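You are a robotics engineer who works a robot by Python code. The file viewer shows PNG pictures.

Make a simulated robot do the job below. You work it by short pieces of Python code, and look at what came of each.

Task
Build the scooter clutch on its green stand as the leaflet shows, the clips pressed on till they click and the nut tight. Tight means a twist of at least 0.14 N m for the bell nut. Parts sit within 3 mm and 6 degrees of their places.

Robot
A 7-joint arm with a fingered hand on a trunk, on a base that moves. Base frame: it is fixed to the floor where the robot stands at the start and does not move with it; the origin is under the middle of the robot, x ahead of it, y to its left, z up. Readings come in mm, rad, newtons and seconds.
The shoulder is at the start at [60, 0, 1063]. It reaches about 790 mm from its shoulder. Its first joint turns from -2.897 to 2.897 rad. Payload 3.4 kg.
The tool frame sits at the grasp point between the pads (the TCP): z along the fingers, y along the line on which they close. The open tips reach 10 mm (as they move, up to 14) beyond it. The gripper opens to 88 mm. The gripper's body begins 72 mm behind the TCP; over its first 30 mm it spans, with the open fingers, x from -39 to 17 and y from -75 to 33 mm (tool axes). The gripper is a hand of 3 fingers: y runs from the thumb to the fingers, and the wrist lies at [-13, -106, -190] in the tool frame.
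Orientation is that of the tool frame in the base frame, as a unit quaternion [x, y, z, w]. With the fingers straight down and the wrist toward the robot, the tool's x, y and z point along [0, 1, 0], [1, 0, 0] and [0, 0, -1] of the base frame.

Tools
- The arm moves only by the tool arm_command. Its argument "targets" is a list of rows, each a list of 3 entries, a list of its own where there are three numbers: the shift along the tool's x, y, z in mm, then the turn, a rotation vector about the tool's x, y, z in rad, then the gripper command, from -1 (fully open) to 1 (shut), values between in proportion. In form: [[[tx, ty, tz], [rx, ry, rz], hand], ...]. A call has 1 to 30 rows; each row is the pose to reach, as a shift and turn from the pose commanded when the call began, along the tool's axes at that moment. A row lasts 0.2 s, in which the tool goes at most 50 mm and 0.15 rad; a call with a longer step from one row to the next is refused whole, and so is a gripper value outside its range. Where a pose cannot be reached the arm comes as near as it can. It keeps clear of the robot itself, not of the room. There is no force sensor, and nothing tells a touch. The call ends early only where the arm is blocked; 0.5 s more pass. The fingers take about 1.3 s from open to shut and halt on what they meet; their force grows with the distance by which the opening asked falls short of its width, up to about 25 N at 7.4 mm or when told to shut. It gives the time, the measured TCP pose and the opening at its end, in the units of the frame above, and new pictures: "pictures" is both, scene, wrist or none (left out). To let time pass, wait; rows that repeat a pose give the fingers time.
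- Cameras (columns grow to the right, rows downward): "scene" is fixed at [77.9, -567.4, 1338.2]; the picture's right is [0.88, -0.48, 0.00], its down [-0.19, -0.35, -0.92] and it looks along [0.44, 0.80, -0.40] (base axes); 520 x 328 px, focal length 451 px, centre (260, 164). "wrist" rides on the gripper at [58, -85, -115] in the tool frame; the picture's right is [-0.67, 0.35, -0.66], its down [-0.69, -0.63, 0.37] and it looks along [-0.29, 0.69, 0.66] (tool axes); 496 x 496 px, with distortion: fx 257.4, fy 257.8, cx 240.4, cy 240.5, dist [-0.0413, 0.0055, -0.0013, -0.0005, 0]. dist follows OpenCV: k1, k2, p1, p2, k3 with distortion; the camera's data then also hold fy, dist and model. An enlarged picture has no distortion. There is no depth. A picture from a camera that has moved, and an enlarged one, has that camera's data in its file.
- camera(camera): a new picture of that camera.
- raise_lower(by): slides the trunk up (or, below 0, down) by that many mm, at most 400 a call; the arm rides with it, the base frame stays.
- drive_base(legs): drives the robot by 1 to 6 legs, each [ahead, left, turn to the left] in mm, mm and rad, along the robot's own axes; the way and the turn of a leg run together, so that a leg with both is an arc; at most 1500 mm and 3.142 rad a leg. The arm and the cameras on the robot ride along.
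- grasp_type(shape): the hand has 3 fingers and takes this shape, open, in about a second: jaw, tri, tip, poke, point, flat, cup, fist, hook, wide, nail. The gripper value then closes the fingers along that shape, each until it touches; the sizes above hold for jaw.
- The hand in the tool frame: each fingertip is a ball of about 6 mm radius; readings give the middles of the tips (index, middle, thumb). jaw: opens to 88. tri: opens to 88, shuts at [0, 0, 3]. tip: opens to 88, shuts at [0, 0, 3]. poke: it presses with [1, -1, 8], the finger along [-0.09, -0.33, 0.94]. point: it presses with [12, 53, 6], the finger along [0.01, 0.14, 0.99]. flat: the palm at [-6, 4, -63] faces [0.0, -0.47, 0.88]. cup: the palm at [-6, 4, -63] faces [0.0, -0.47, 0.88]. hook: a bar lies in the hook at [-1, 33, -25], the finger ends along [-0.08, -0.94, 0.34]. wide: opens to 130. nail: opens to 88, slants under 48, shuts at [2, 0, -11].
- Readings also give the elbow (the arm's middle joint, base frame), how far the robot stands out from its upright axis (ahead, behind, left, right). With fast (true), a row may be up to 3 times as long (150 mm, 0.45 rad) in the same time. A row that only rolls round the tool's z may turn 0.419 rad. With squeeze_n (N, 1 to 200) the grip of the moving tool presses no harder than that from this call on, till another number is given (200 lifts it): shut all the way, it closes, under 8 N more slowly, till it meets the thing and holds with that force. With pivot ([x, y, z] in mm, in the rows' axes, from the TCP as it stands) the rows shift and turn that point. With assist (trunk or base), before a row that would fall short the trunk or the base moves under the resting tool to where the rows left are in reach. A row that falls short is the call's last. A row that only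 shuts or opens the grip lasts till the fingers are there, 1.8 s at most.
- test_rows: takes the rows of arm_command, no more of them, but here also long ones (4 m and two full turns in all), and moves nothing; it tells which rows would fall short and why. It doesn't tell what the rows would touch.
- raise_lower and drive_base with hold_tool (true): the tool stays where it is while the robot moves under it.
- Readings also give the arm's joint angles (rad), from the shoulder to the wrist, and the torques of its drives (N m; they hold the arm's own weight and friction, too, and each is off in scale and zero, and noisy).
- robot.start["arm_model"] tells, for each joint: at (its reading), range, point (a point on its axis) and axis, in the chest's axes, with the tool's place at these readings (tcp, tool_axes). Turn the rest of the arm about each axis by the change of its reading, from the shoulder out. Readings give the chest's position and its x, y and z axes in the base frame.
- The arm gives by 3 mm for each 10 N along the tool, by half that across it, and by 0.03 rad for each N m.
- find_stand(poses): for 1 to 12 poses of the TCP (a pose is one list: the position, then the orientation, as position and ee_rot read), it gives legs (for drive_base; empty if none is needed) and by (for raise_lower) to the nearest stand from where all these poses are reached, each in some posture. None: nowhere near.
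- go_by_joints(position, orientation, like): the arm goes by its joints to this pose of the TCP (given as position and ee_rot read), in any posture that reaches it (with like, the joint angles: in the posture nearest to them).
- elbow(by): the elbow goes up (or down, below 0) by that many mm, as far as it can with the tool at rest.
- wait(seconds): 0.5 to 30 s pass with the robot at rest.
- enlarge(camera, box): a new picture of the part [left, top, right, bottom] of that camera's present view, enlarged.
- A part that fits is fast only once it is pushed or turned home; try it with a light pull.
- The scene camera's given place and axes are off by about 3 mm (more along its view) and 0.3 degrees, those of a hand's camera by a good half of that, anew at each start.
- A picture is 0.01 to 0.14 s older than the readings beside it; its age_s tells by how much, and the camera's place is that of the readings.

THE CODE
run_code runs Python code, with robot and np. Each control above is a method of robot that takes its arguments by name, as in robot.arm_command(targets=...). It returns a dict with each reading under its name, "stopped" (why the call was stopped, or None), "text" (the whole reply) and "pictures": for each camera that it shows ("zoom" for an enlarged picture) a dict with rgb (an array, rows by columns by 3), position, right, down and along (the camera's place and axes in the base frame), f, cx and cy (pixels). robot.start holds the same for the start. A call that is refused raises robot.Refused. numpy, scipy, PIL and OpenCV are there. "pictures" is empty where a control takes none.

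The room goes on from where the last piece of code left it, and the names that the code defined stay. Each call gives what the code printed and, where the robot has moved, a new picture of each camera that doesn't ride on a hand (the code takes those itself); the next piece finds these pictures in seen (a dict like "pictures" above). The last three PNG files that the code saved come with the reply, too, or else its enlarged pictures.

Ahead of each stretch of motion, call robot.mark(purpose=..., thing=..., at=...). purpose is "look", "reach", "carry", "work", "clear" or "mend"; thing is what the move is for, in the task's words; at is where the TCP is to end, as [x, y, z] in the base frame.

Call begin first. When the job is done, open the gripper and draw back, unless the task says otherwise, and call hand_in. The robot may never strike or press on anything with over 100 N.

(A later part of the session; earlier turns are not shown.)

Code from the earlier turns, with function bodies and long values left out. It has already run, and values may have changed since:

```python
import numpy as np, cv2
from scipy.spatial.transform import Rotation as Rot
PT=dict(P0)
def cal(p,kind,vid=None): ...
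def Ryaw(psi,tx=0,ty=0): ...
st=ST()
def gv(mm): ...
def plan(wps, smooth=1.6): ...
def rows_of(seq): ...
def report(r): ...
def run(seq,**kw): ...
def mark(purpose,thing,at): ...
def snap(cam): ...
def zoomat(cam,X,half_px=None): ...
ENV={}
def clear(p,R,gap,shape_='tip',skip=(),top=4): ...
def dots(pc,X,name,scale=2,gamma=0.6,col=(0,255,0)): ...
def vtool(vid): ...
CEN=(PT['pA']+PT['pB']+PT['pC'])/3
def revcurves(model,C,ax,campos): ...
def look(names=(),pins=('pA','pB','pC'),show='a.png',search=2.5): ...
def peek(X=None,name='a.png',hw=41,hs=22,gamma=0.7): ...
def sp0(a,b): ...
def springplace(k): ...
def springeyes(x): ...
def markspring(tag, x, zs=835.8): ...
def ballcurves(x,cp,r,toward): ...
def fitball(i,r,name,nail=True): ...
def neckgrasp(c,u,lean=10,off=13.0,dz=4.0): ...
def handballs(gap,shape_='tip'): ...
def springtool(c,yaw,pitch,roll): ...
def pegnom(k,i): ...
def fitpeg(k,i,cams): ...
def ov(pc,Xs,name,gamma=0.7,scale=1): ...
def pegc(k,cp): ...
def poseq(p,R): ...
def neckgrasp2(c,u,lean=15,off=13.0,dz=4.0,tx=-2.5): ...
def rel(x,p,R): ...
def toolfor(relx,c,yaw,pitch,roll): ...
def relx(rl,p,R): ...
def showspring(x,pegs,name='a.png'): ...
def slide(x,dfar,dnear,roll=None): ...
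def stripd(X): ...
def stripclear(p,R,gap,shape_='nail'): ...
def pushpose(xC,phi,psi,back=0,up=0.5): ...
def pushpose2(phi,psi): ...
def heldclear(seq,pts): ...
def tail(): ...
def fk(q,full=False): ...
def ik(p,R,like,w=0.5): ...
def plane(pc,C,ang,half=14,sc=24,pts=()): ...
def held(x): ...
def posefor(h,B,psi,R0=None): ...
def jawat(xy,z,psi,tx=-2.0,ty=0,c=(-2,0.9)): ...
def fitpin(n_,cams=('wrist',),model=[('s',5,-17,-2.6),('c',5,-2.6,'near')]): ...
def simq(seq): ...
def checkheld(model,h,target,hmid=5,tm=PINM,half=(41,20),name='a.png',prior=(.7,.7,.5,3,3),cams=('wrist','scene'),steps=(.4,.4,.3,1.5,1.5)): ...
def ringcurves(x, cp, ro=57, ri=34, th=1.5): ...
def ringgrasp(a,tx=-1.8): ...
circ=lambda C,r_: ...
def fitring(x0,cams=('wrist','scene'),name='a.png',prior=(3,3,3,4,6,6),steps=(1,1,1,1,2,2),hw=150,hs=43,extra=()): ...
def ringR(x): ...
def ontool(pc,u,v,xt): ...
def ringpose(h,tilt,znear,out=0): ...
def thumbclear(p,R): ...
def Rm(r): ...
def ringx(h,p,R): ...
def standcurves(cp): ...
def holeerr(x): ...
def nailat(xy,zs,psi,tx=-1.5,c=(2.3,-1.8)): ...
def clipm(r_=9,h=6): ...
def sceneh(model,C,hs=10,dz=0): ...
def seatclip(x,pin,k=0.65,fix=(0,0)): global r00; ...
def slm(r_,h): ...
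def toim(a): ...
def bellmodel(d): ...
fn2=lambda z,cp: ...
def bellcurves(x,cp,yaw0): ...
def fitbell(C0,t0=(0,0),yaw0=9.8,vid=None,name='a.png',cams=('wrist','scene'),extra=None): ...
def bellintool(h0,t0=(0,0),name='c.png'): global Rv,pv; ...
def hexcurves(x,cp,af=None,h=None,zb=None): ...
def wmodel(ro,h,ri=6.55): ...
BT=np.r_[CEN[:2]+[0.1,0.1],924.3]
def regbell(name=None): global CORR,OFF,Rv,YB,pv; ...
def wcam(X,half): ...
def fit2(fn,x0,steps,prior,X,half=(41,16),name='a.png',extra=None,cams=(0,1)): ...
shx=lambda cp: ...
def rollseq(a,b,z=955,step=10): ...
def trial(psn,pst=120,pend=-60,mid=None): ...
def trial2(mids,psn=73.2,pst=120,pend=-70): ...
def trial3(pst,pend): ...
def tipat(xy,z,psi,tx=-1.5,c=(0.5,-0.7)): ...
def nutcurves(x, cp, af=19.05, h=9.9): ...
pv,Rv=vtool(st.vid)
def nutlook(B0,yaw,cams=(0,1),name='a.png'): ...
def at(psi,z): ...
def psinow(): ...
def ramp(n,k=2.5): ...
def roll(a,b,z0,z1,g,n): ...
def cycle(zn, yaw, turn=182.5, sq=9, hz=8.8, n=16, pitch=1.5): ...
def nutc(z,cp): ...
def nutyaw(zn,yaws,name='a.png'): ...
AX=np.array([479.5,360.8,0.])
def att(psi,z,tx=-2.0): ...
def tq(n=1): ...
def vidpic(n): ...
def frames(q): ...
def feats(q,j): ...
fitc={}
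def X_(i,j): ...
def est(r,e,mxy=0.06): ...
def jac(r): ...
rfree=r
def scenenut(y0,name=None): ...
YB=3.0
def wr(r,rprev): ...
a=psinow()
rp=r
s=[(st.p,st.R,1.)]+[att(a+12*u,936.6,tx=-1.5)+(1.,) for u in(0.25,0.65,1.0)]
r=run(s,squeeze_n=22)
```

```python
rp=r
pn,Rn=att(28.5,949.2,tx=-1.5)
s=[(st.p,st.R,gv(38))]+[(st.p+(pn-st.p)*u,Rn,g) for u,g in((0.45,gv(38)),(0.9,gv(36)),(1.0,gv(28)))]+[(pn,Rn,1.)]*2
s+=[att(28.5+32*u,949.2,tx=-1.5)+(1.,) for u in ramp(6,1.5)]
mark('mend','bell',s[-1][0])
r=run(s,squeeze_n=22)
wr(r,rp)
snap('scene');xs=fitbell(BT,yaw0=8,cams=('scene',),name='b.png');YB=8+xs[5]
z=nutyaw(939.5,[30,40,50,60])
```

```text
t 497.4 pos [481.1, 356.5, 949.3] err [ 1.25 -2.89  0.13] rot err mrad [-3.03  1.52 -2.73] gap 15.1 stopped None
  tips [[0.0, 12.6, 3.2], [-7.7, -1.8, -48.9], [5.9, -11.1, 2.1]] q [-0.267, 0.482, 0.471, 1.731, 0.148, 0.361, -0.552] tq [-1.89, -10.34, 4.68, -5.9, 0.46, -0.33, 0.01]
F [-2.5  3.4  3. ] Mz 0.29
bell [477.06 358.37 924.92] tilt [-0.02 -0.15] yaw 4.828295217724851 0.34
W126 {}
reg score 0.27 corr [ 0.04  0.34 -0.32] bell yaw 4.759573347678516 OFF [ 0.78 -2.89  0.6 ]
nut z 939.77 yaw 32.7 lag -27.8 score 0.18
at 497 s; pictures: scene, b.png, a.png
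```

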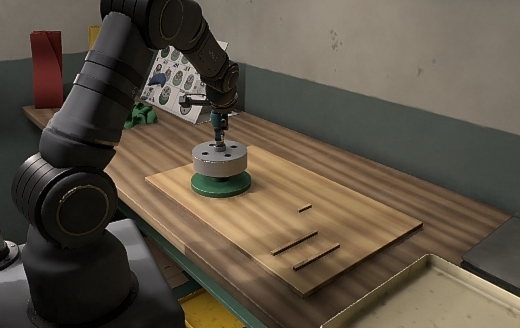

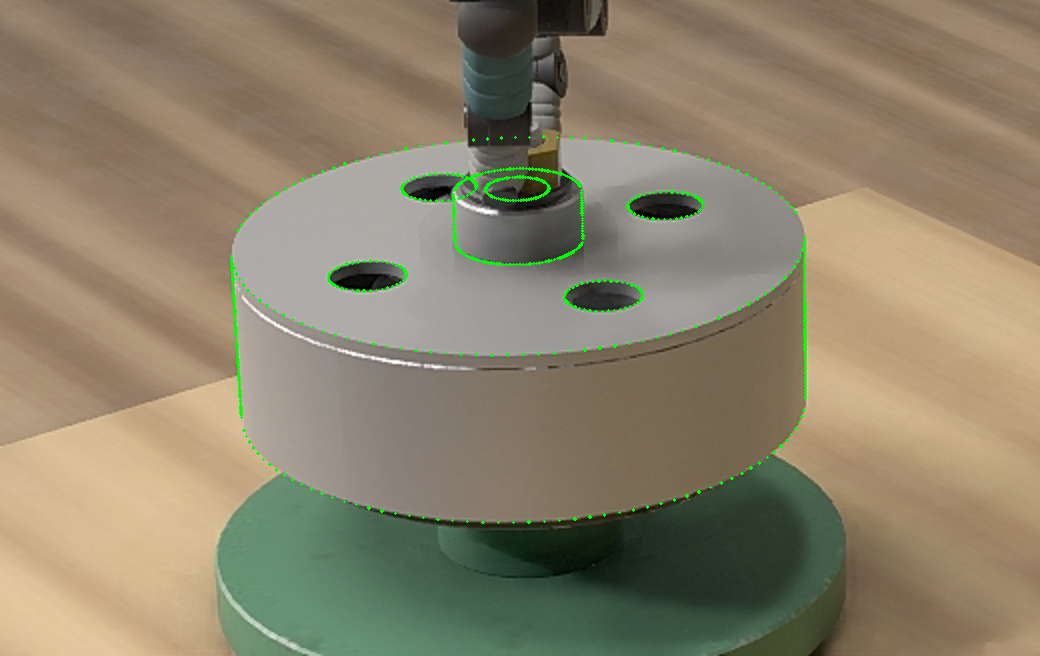

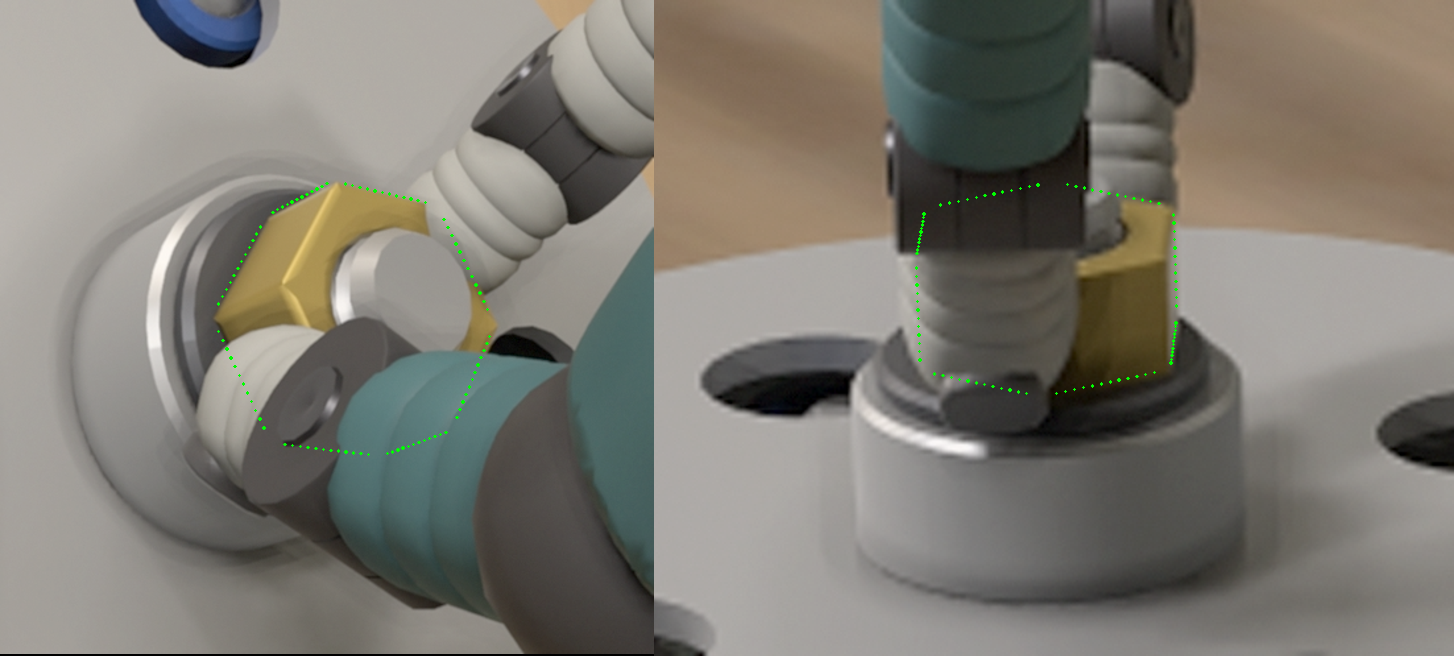

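```python
rp=r;a=psinow()
s=[att(a+18*u,949.2,tx=-1.5)+(1.,) for u in ramp(4,1.5)]
mark('mend','bell',s[-1][0])
r=run(s)
wr(r,rp)
snap('scene');xs=fitbell(BT,yaw0=8,cams=('scene',),name='b.png');YB=8+xs[5]
z=nutyaw(939.5,[35,45,55,65])
```

```text
t 498.7 pos [480.5, 356.7, 949.2] err [ 0.23 -2.87  0.03] rot err mrad [ 4.23  2.34 -9.73] gap 15.5 stopped None
  tips [[0.0, 12.6, 3.2], [-7.7, -1.8, -48.9], [8.0, -11.3, 1.8]] q [-0.063, 0.621, 0.693, 1.616, 0.175, 0.532, -0.932] tq [-1.51, -10.77, 5.29, -5.31, 0.63, 0.09, -0.12]
F [-2.4  1.8  4. ] Mz 0.40
bell [476.9  358.17 925.02] tilt [-0.08 -0.13] yaw 5.02662893994715 0.34
W127 {}
reg score 0.27 corr [ 0.51 -0.16  0.11] bell yaw 4.953773160817833 OFF [ 1.82 -2.46  0.57]
nut z 939.82 yaw 37.2 lag 18.7 score 0.20
at 499 s; pictures: scene, b.png, a.png
```

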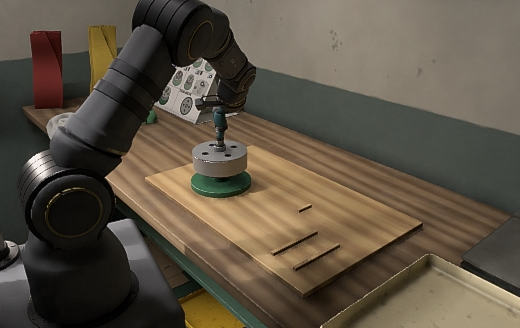

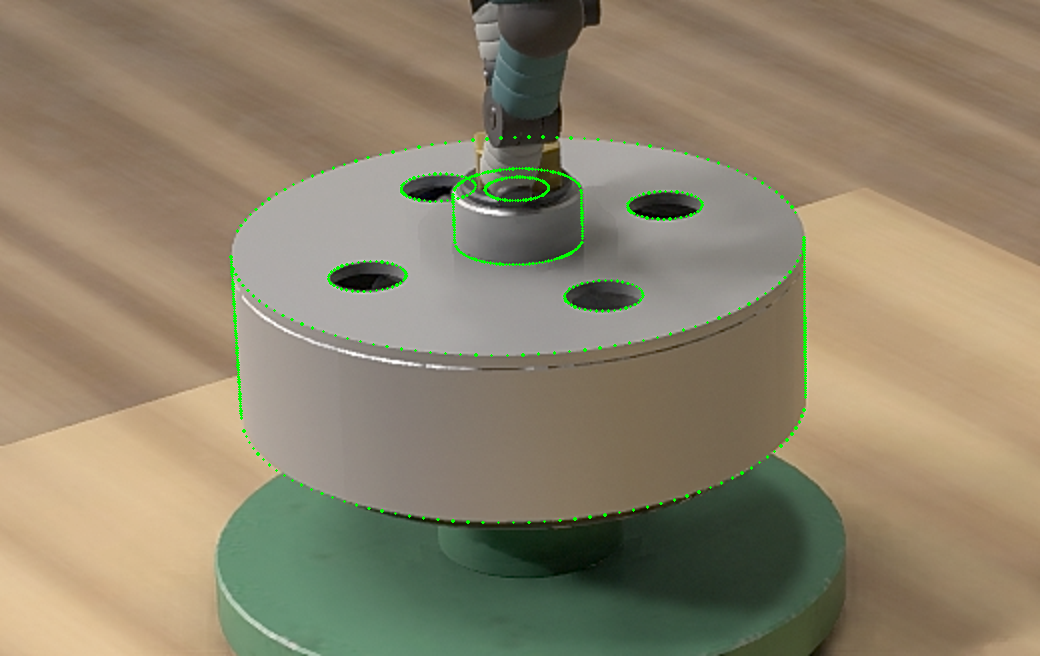

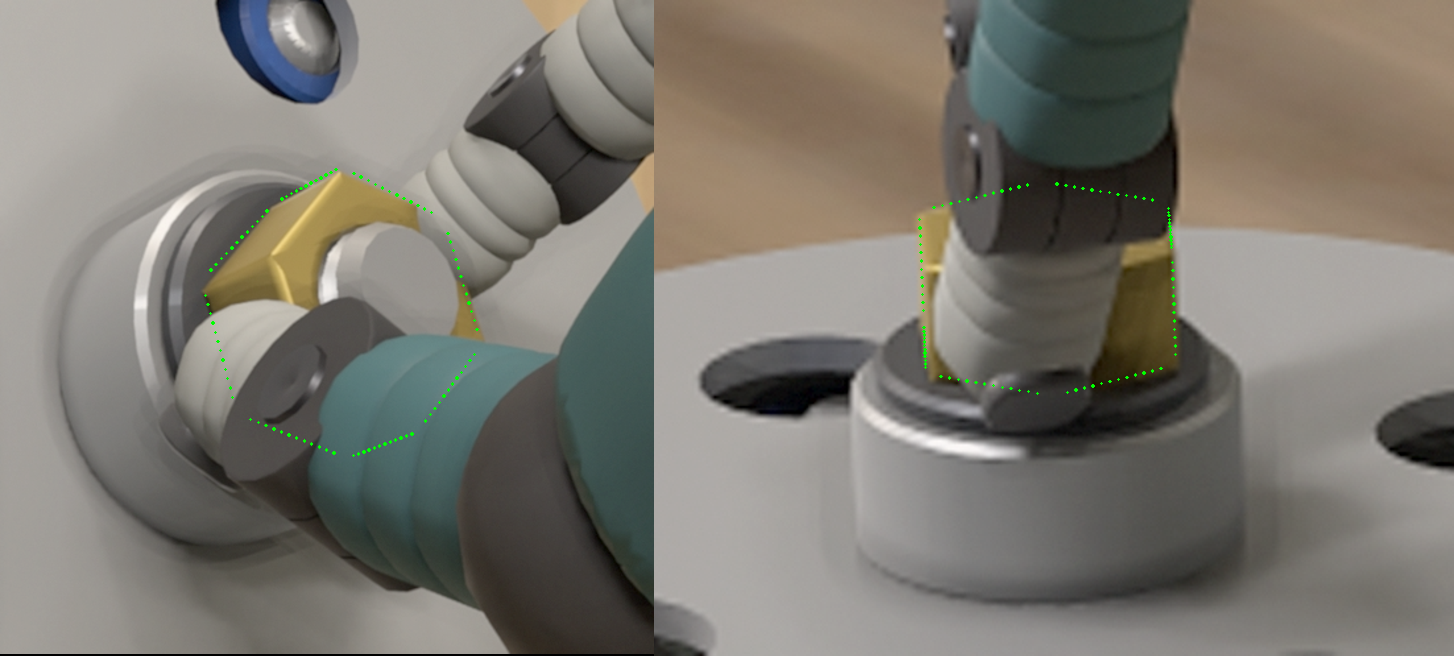

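```python
def holepose(az,zb,r_=40.2,psi=None):
    R=Ryaw(az-180 if psi is None else psi,-1.0);return np.r_[AX[:2]+r_*np.array([np.cos(np.radians(az)),np.sin(np.radians(az))]),zb]-R@np.array([0.2,21.3,2.7]),R
pI,RI=holepose(275.0,922.7)
p0=st.p.copy();pHov=pI+[0,0,12]
seq=[(p0,st.R,gv(35))]+plan([dict(p=p0+[0,0,19],v=20,g=gv(35)),dict(p=np.r_[(p0*0.25+pI*0.75)[:2],p0[2]+19],R=RI,v=32,g=gv(33)),dict(p=pHov+[0,0,10],v=25,g=gv(32)),dict(p=pHov,v=12)],smooth=1.2)
seq=[(p,R,min(g,gv(32))) for p,R,g in seq]
ENV['nut']=(CEN[:2],11,949.5);OFF=np.array([-1,-1,0.3])
for i,(p,R,g) in enumerate(seq): print(i,np.round(p),clear(p+OFF,R,44*(1-g),'tip',top=2))
print(clear(pI+OFF,RI,32,'tip',top=5),robot.test_rows(targets=rows_of(seq+[(pI,RI,0),holepose(290,922.7)+(0,)]))['text'][:60])
```

```text
0 [480. 360. 949.] [(5.7, 'index', 'nut'), (6.5, 'thumb', 'nut')]
1 [480. 360. 952.] [(4.4, 'index', 'nut'), (5.0, 'thumb', 'nut')]
2 [480. 360. 960.] [(7.6, 'thumb', 'nut'), (7.8, 'index', 'nut')]
3 [480. 357. 967.] [(11.8, 'index', 'nut'), (11.9, 'index', 'shaft')]
4 [482. 341. 968.] [(7.6, 'index', 'shaft'), (11.2, 'index', 'nut')]
5 [483. 322. 968.] [(10.3, 'index', 'shaft'), (11.3, 'index', 'nut')]
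6 [485. 306. 956.] [(15.2, 'index', 'nut'), (18.1, 'index', 'shaft')]
7 [485. 300. 942.] [(9.5, 'index', 'bell'), (15.5, 'index', 'nut')]
8 [485. 300. 937.] [(4.8, 'index', 'bell'), (13.5, 'thumb', 'bell')]
[(-7.2, 'index', 'bell'), (10.6, 'thumb', 'bell'), (10.9, 'index', 'hub'), (11.9, 'index', 'nut'), (16.9, 'index', 'shaft')] every row is in reach
fingertips at the last pose, as now be
at 499 s; pictures: scene
```

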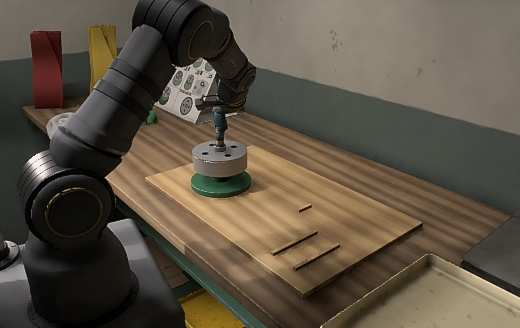

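```python
mark('mend','bell',pHov)
r=run(seq);rfree=r
YB=5.0;regbell('c.png')
Hc=np.r_[CEN[:2]+39.3*np.array([np.cos(np.radians(275)),np.sin(np.radians(275))]),924.4]
tipv=pv+Rv@(np.array(r['fingertips'][0])+[0.8,-1.0,0]);print('index tip rel. hole',tipv-Hc)
xs=fitbell(BT,yaw0=5,cams=('scene',),name=None or 'c.png');zs2,_=scenenut(37,'b.png')
peek(Hc+[0,0,5],hw=45,hs=18)
```

```text
t 501.9 pos [485.6, 296.6, 937.4] err [ 0.54 -2.91  0.37] rot err mrad [-3.66  5.06  2.81] gap 33.1 stopped None
  tips [[0.2, 22.0, 2.8], [-8.1, -2.9, -39.4], [0.2, -21.1, 1.7]] q [0.131, 0.691, 0.771, 1.595, 0.218, 0.77, -1.347] tq [-0.18, -10.07, 3.21, -4.24, 0.3, -0.09, 0.1]
W128 {}
reg score 0.20 corr [ 1.16 -1.3   1.75] bell yaw 4.776403804498375 OFF [-0.06 -2.27  1.43]
index tip rel. hole [ 0.78 -2.13 11.48]
bell [477.89 360.42 923.9 ] tilt [-0.03 -0.31] yaw 4.910913912660042 0.30
scene nut [939.49  41.69   0.03] 0.21318382465520094
at 502 s; pictures: scene, c.png, b.png, a.png
```

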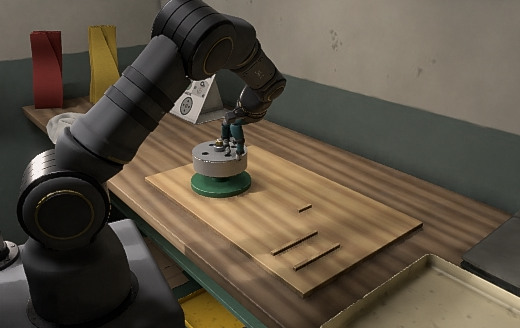

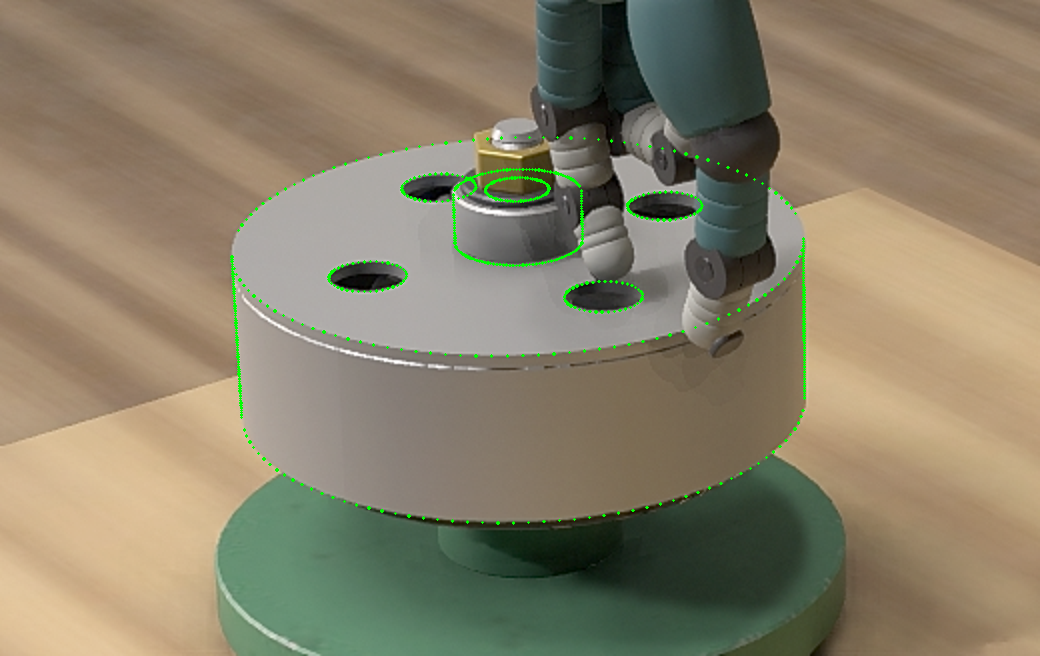

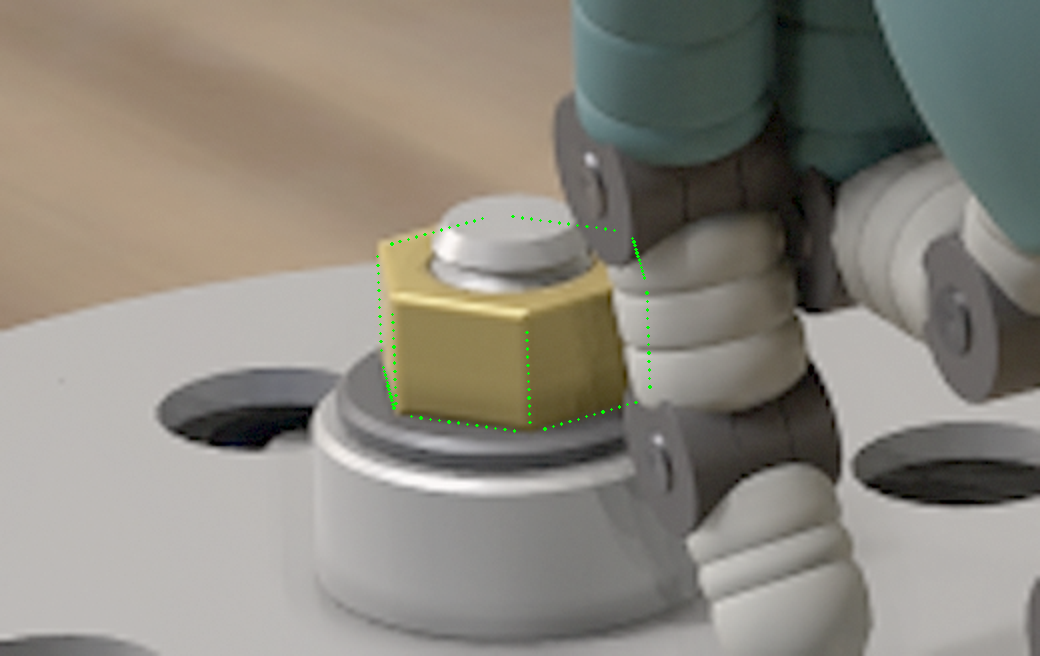

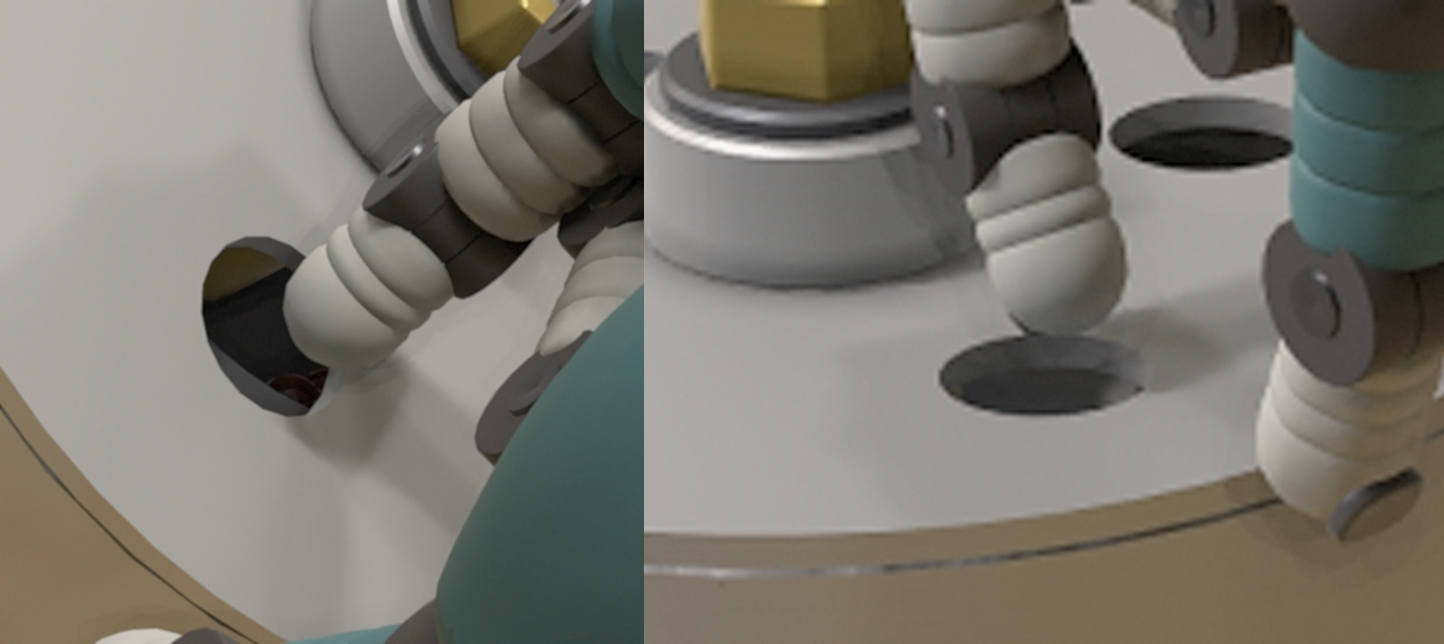

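```python
pI2=st.p+[-0.4,0.8,-12.4];RI2=st.R.copy();A3=np.r_[AX[:2],0]
def swing(d):
    Q=Rot.from_euler('z',d,degrees=True).as_matrix();return A3+Q@(pI2-A3),Q@RI2,st.g
s=[(st.p+(pI2-st.p)*u+np.array([-0.2,0.4,0])*(1-u),RI2,st.g) for u in(0.35,0.75,1.0)]+[swing(d) for d in(3,7,11,14)]
mark('mend','bell',s[-1][0])
r=run(s);wr(r,rfree)
snap('scene');xs=fitbell(BT,yaw0=9,cams=('scene',),name='c.png')
peek(Hc+[5,0,5],hw=55,hs=22)
```

```text
t 503.9 pos [497.0, 299.8, 925.2] err [-2.14 -3.55  0.57] rot err mrad [-4.31  6.39 12.23] gap 32.9 stopped None
  tips [[1.0, 21.4, 3.1], [-8.1, -2.9, -39.4], [0.2, -21.1, 1.7]] q [0.063, 0.866, 0.766, 1.363, 0.12, 0.991, -1.504] tq [1.02, -12.23, 2.9, -6.91, 0.2, -1.5, 0.01]
F [6.2 1.8 0.1] Mz -0.20
bell [477.45 359.07 924.8 ] tilt [-0.17 -0.18] yaw 5.524425880777624 0.27
at 504 s; pictures: scene, c.png, a.png
```

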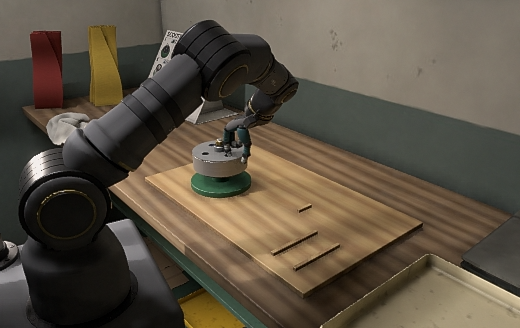

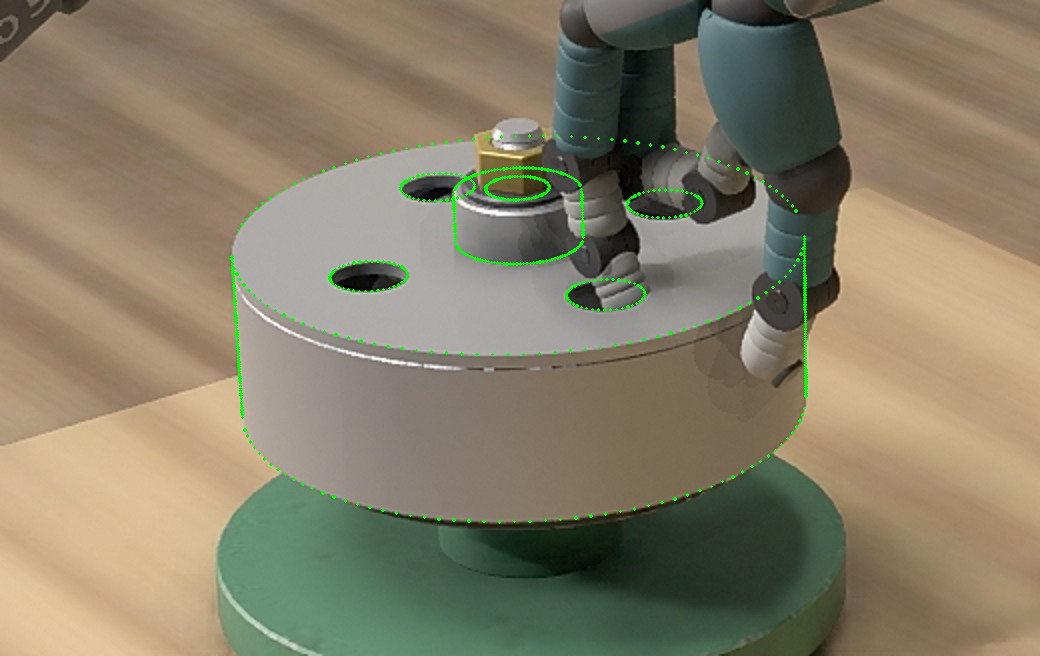

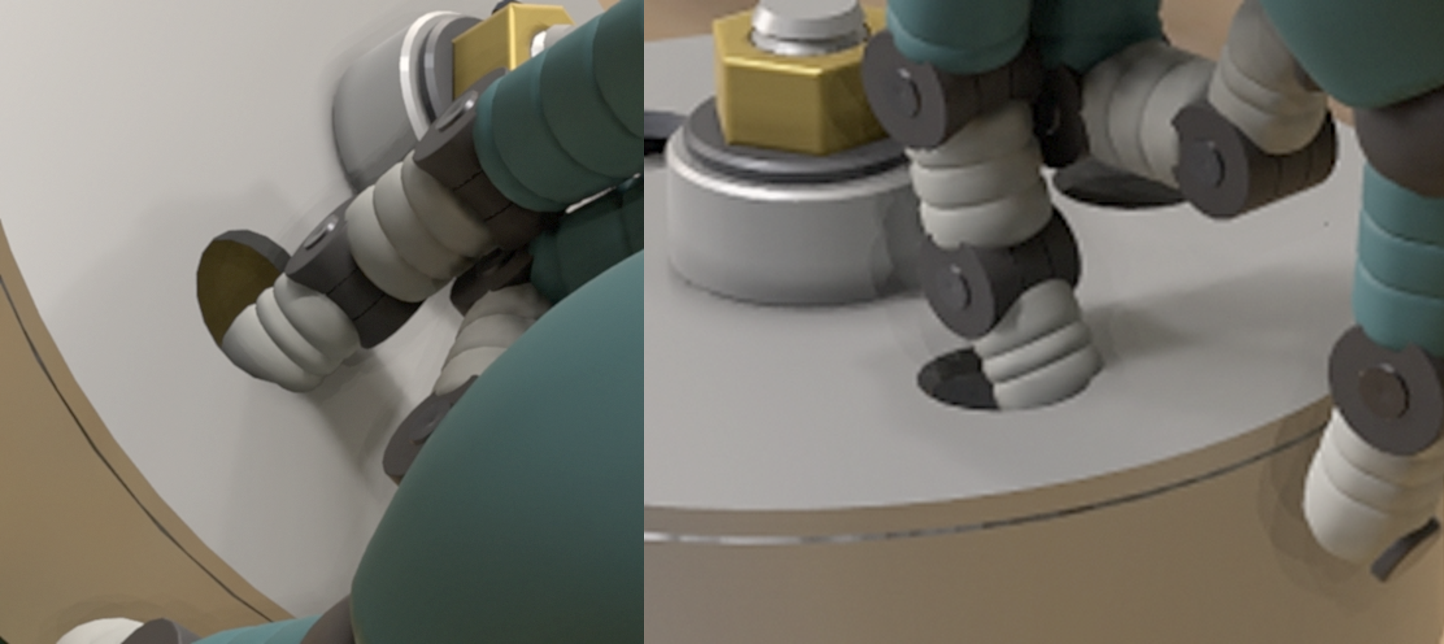

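```python
rp=r
s=[swing(d) for d in(16,18.5,20.5)]
mark('mend','bell',s[-1][0])
r=run(s);wr(r,rp)
snap('scene');xs=fitbell(BT,yaw0=9,cams=('scene',),name='c.png');zs2,_=scenenut(42,'b.png')
peek(Hc+[5,0,5],hw=55,hs=22)
```

```text
t 505.2 pos [499.8, 301.9, 924.8] err [-5.72 -4.05  0.17] rot err mrad [-4.67  7.11 21.2 ] gap 33.0 stopped None
  tips [[1.0, 21.4, 3.1], [-8.1, -2.9, -39.4], [0.2, -21.1, 1.7]] q [0.017, 0.941, 0.763, 1.232, 0.08, 1.119, -1.573] tq [2.53, -14.04, 3.17, -8.4, 0.04, -3.21, -0.15]
F [12.8  5.2 -0.6] Mz -0.32
bell [478.2  360.15 923.82] tilt [ 0.09 -0.25] yaw 7.001613963513485 0.26
scene nut [939.29  42.8    0.38] 0.2362003961297468
at 505 s; pictures: scene, c.png, b.png, a.png
```

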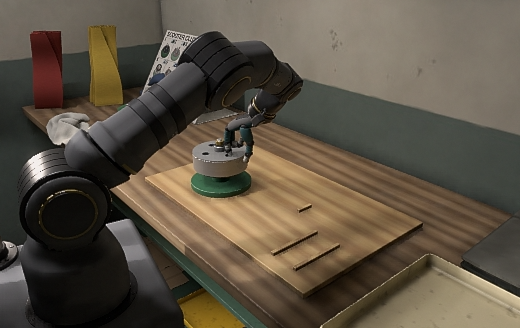

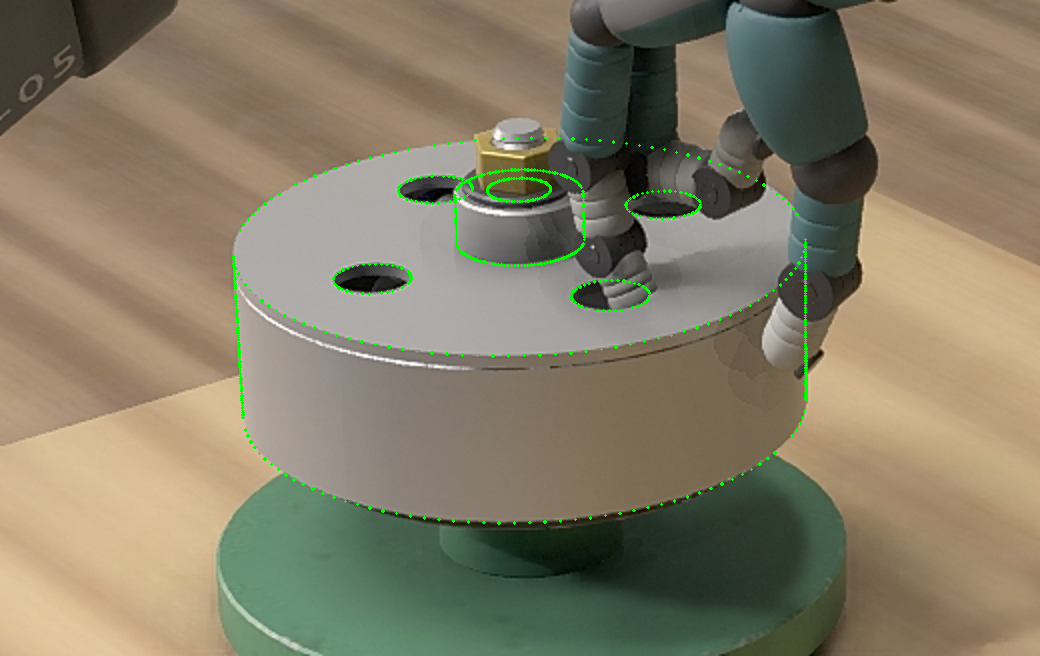

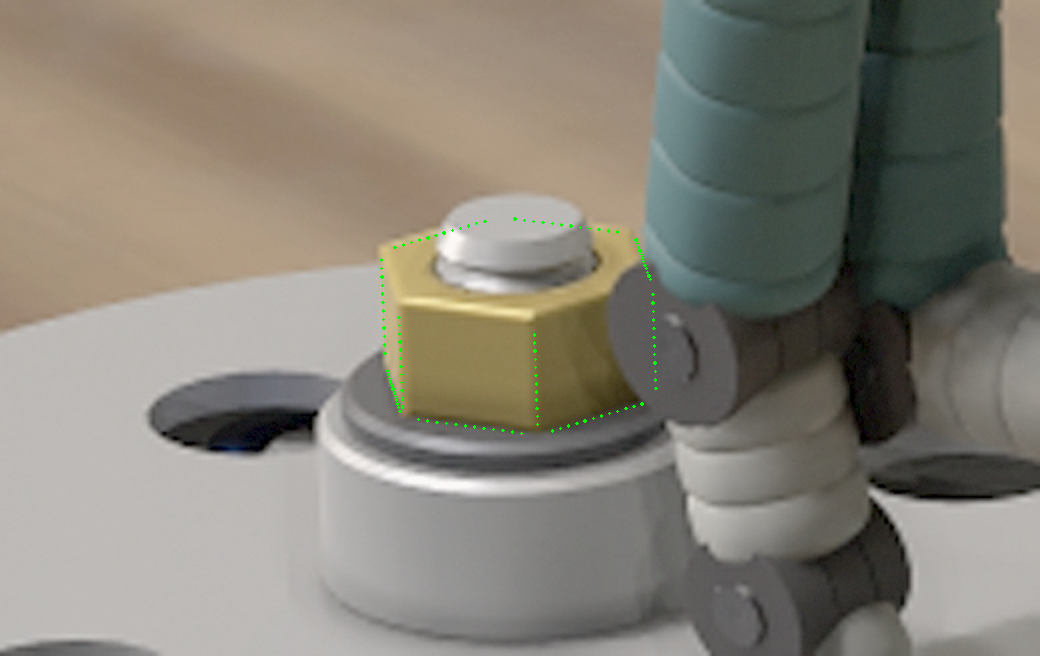

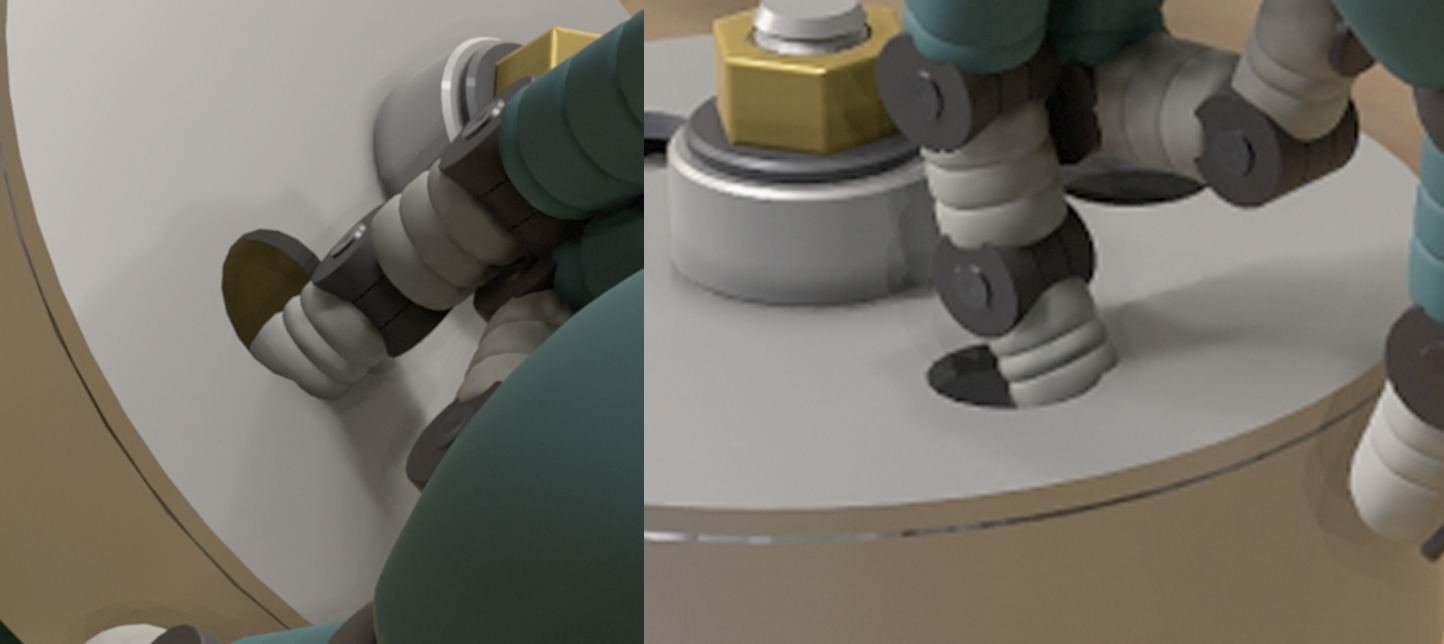

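```python
pb,Rb,g=swing(5.0)
pup=pb+[0,0,42]
s=[swing(14),swing(7.5),(pb+[0,0,4],Rb,g),(pb+[0,0,16],Rb,g),(pb+[-1,2,33],Rb,g),(pup+[-3,12,0],Rb,g)]
mark('clear','bell',s[-1][0])
r=run(s);rfree=r
YB=6.0;regbell()
xs=fitbell(BT,yaw0=6,cams=('scene',),name='c.png');zs2,_=scenenut(42,'b.png')
pc=wcam(BT,130)
X=np.concatenate([revcurves([('c',9,0,'all'),('c',2.4,0,'all')],PT[n],[0,0,1],np.array(pc['position']))[0] for n in('pA','pB','pC')])
ov(pc,[(X,(255,255,0))],'a.png',scale=2.4,gamma=.6)
```

```text
t 507.0 pos [486.9, 310.7, 951.8] err [ -0.02  -2.29 -14.83] rot err mrad [-43.94   4.6    7.8 ] gap 33.4 stopped None
  tips [[-0.4, 22.9, 3.6], [-8.1, -2.9, -39.4], [0.2, -21.1, 1.7]] q [0.058, 0.716, 0.757, 1.471, 0.155, 0.901, -1.323] tq [1.59, -24.52, 11.01, -15.04, 3.79, -0.88, 0.19]
clock: 507.0
position: [486.9, 310.7, 951.8]
ee_rot: [-0.091, 0.996, -0.013, -0.005]
finger_gap: 33.4
shape: tip
fingertips: [[-0.4, 22.9, 3.6], [-8.1, -2.9, -39.4], [0.2, -21.1, 1.7]]
joint angles: [0.058, 0.716, 0.757, 1.471, 0.155, 0.901, -1.323]
joint torques: [1.59, -24.52, 11.01, -15.04, 3.79, -0.88, 0.19]
elbow: [295.4, 10.7, 1241.7]
joints allow a turn about the tool's z of: [3.316, -1.047]
trunk travel left (down, up): [-536.0, 54.0]
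robot x, y, heading: [47.7, -1.7, -0.003]
stands out: [526.0, 261.0, 353.0, 237.0]
chest position: [48.3, 2.9, 1062.6]
chest axes: [[1.0, -0.0002, -0.0022], [0.0002, 1.0, -0.003], [0.0022, 0.003, 1.0]]
W129 {}
reg score 0.29 corr [-4.56  6.27  1.16] bell yaw 8.195253844568468 OFF [ -5.22   4.26 -12.09]
bell [482.14 350.15 925.29] tilt [ 0.06 -0.16] yaw 8.540960450587452 0.35
scene nut [940.37  32.89  -0.06] 0.10530806755501265
at 507 s; pictures: scene, c.png, b.png, a.png
```

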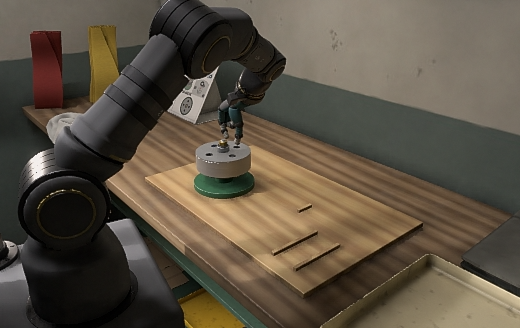

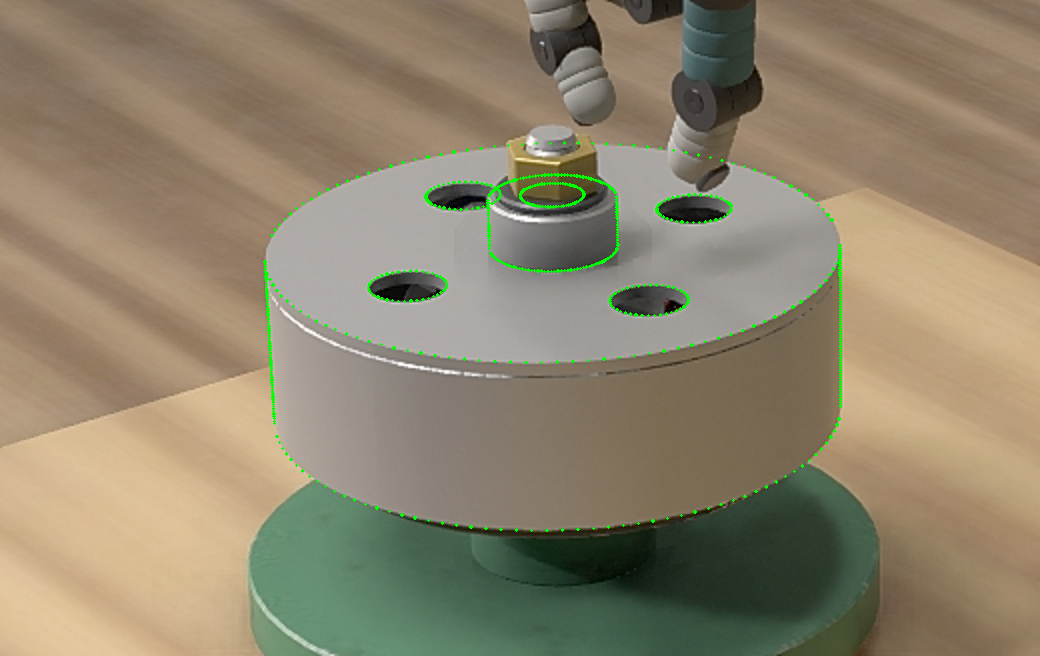

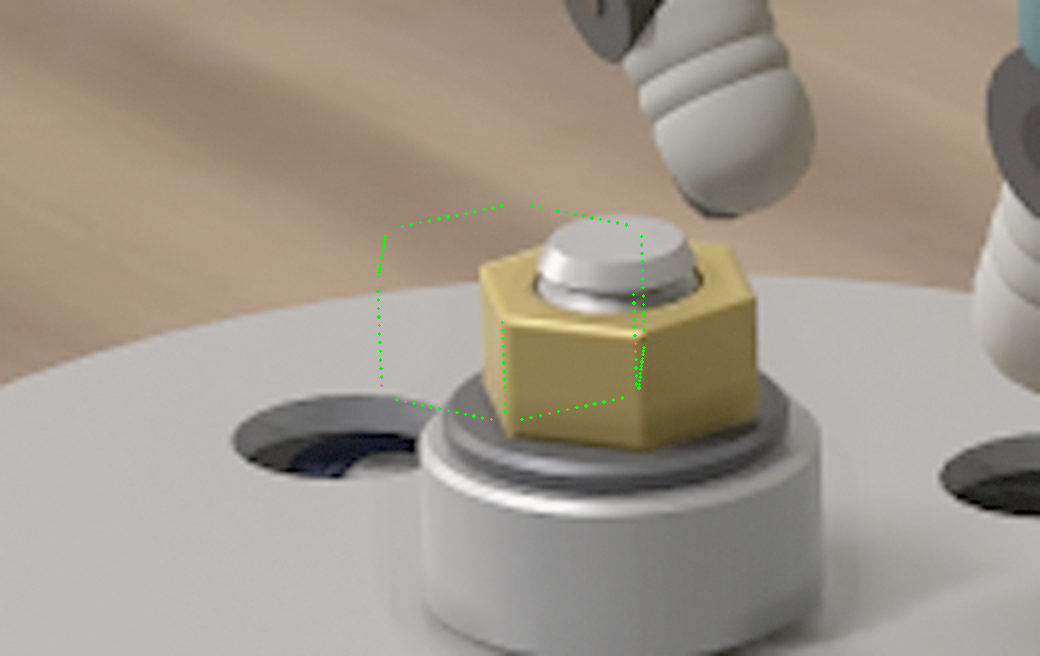

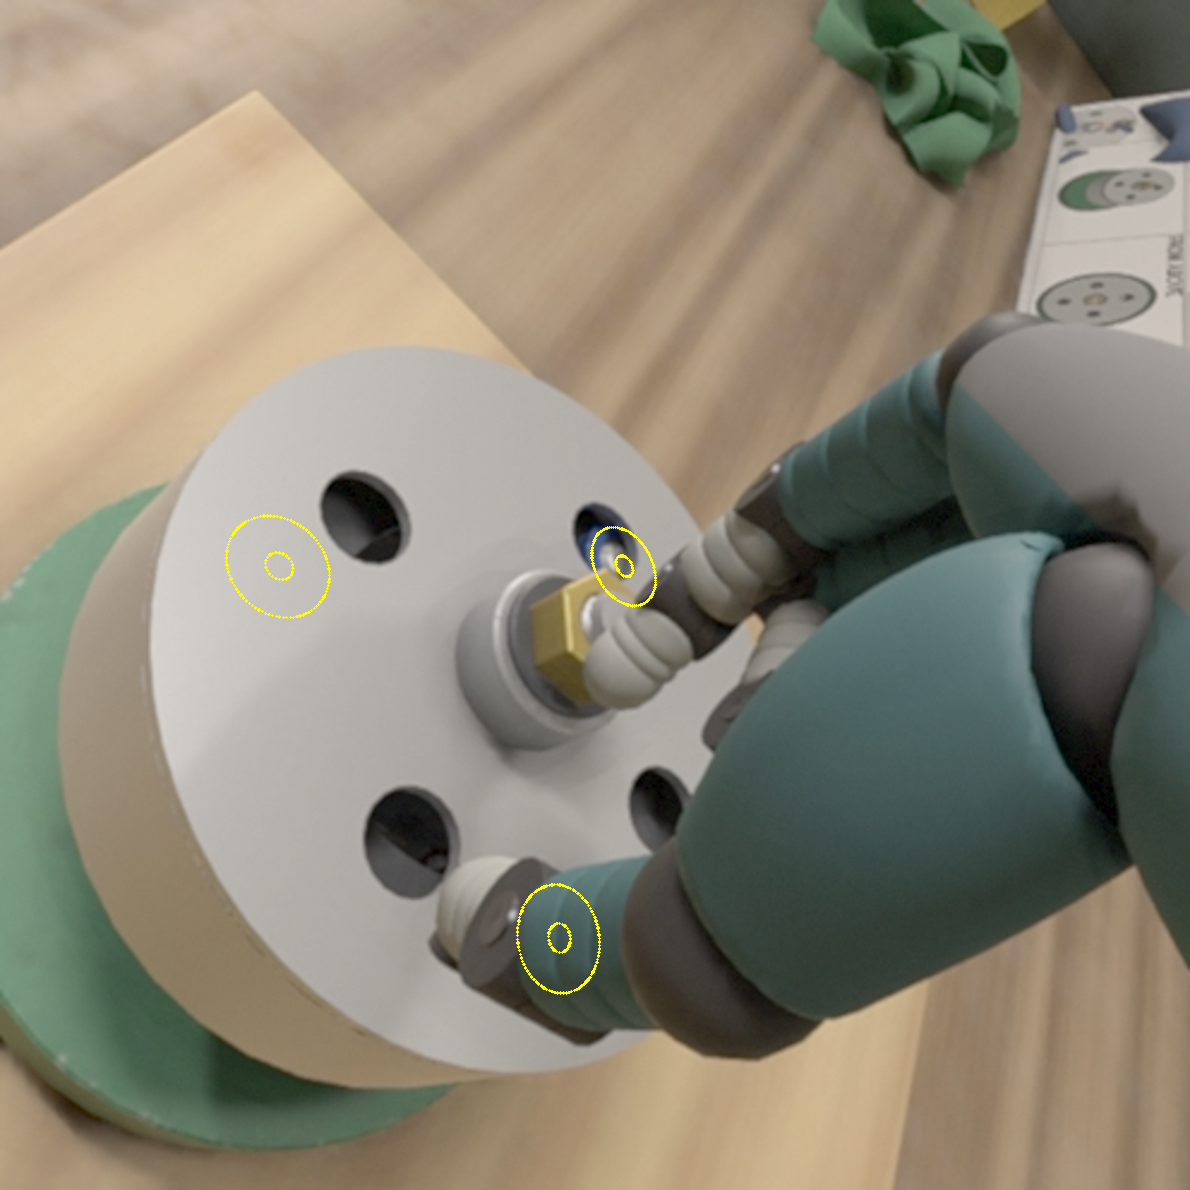

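```python
r=robot.wait(seconds=0.5);st.last=r;report(r);rfree=r
snap('scene');xs=fitbell(np.array([482,351,924.6]),yaw0=8.5,cams=('scene',),name='c.png')
look(pins=(),show=None);pv,Rv=vtool(st.vid)
xb=fitbell(np.array([482,351,924.4]),yaw0=8.5,vid=st.vid,cams=('wrist',),name='b.png');print(pv-st.p)
dots(cal(zoomat('scene',np.r_[482,351,885],52),'scene'),[],'a.png',scale=2.4)
```

```text
t 507.8 pos [485.6, 311.6, 966.8] err [-1.32 -1.39  0.17] rot err mrad [-3.41  0.15  3.72] gap 32.2 stopped None
  tips [[-0.9, 20.8, 2.9], [-8.1, -2.9, -39.4], [0.2, -21.1, 1.7]] q [0.084, 0.705, 0.784, 1.468, 0.183, 0.906, -1.339] tq [0.43, -9.98, 3.22, -4.16, 0.38, -0.08, 0.03]
bell [482.12 350.11 925.34] tilt [-0.03 -0.17] yaw 8.624598216748966 0.34
W130 {}
bell [483.41 351.65 924.58] tilt [ 0.05 -0.21] yaw 8.73764849439535 0.28
[-0.08 -1.33  0.64]
at 508 s; pictures: scene, c.png, b.png, a.png
```

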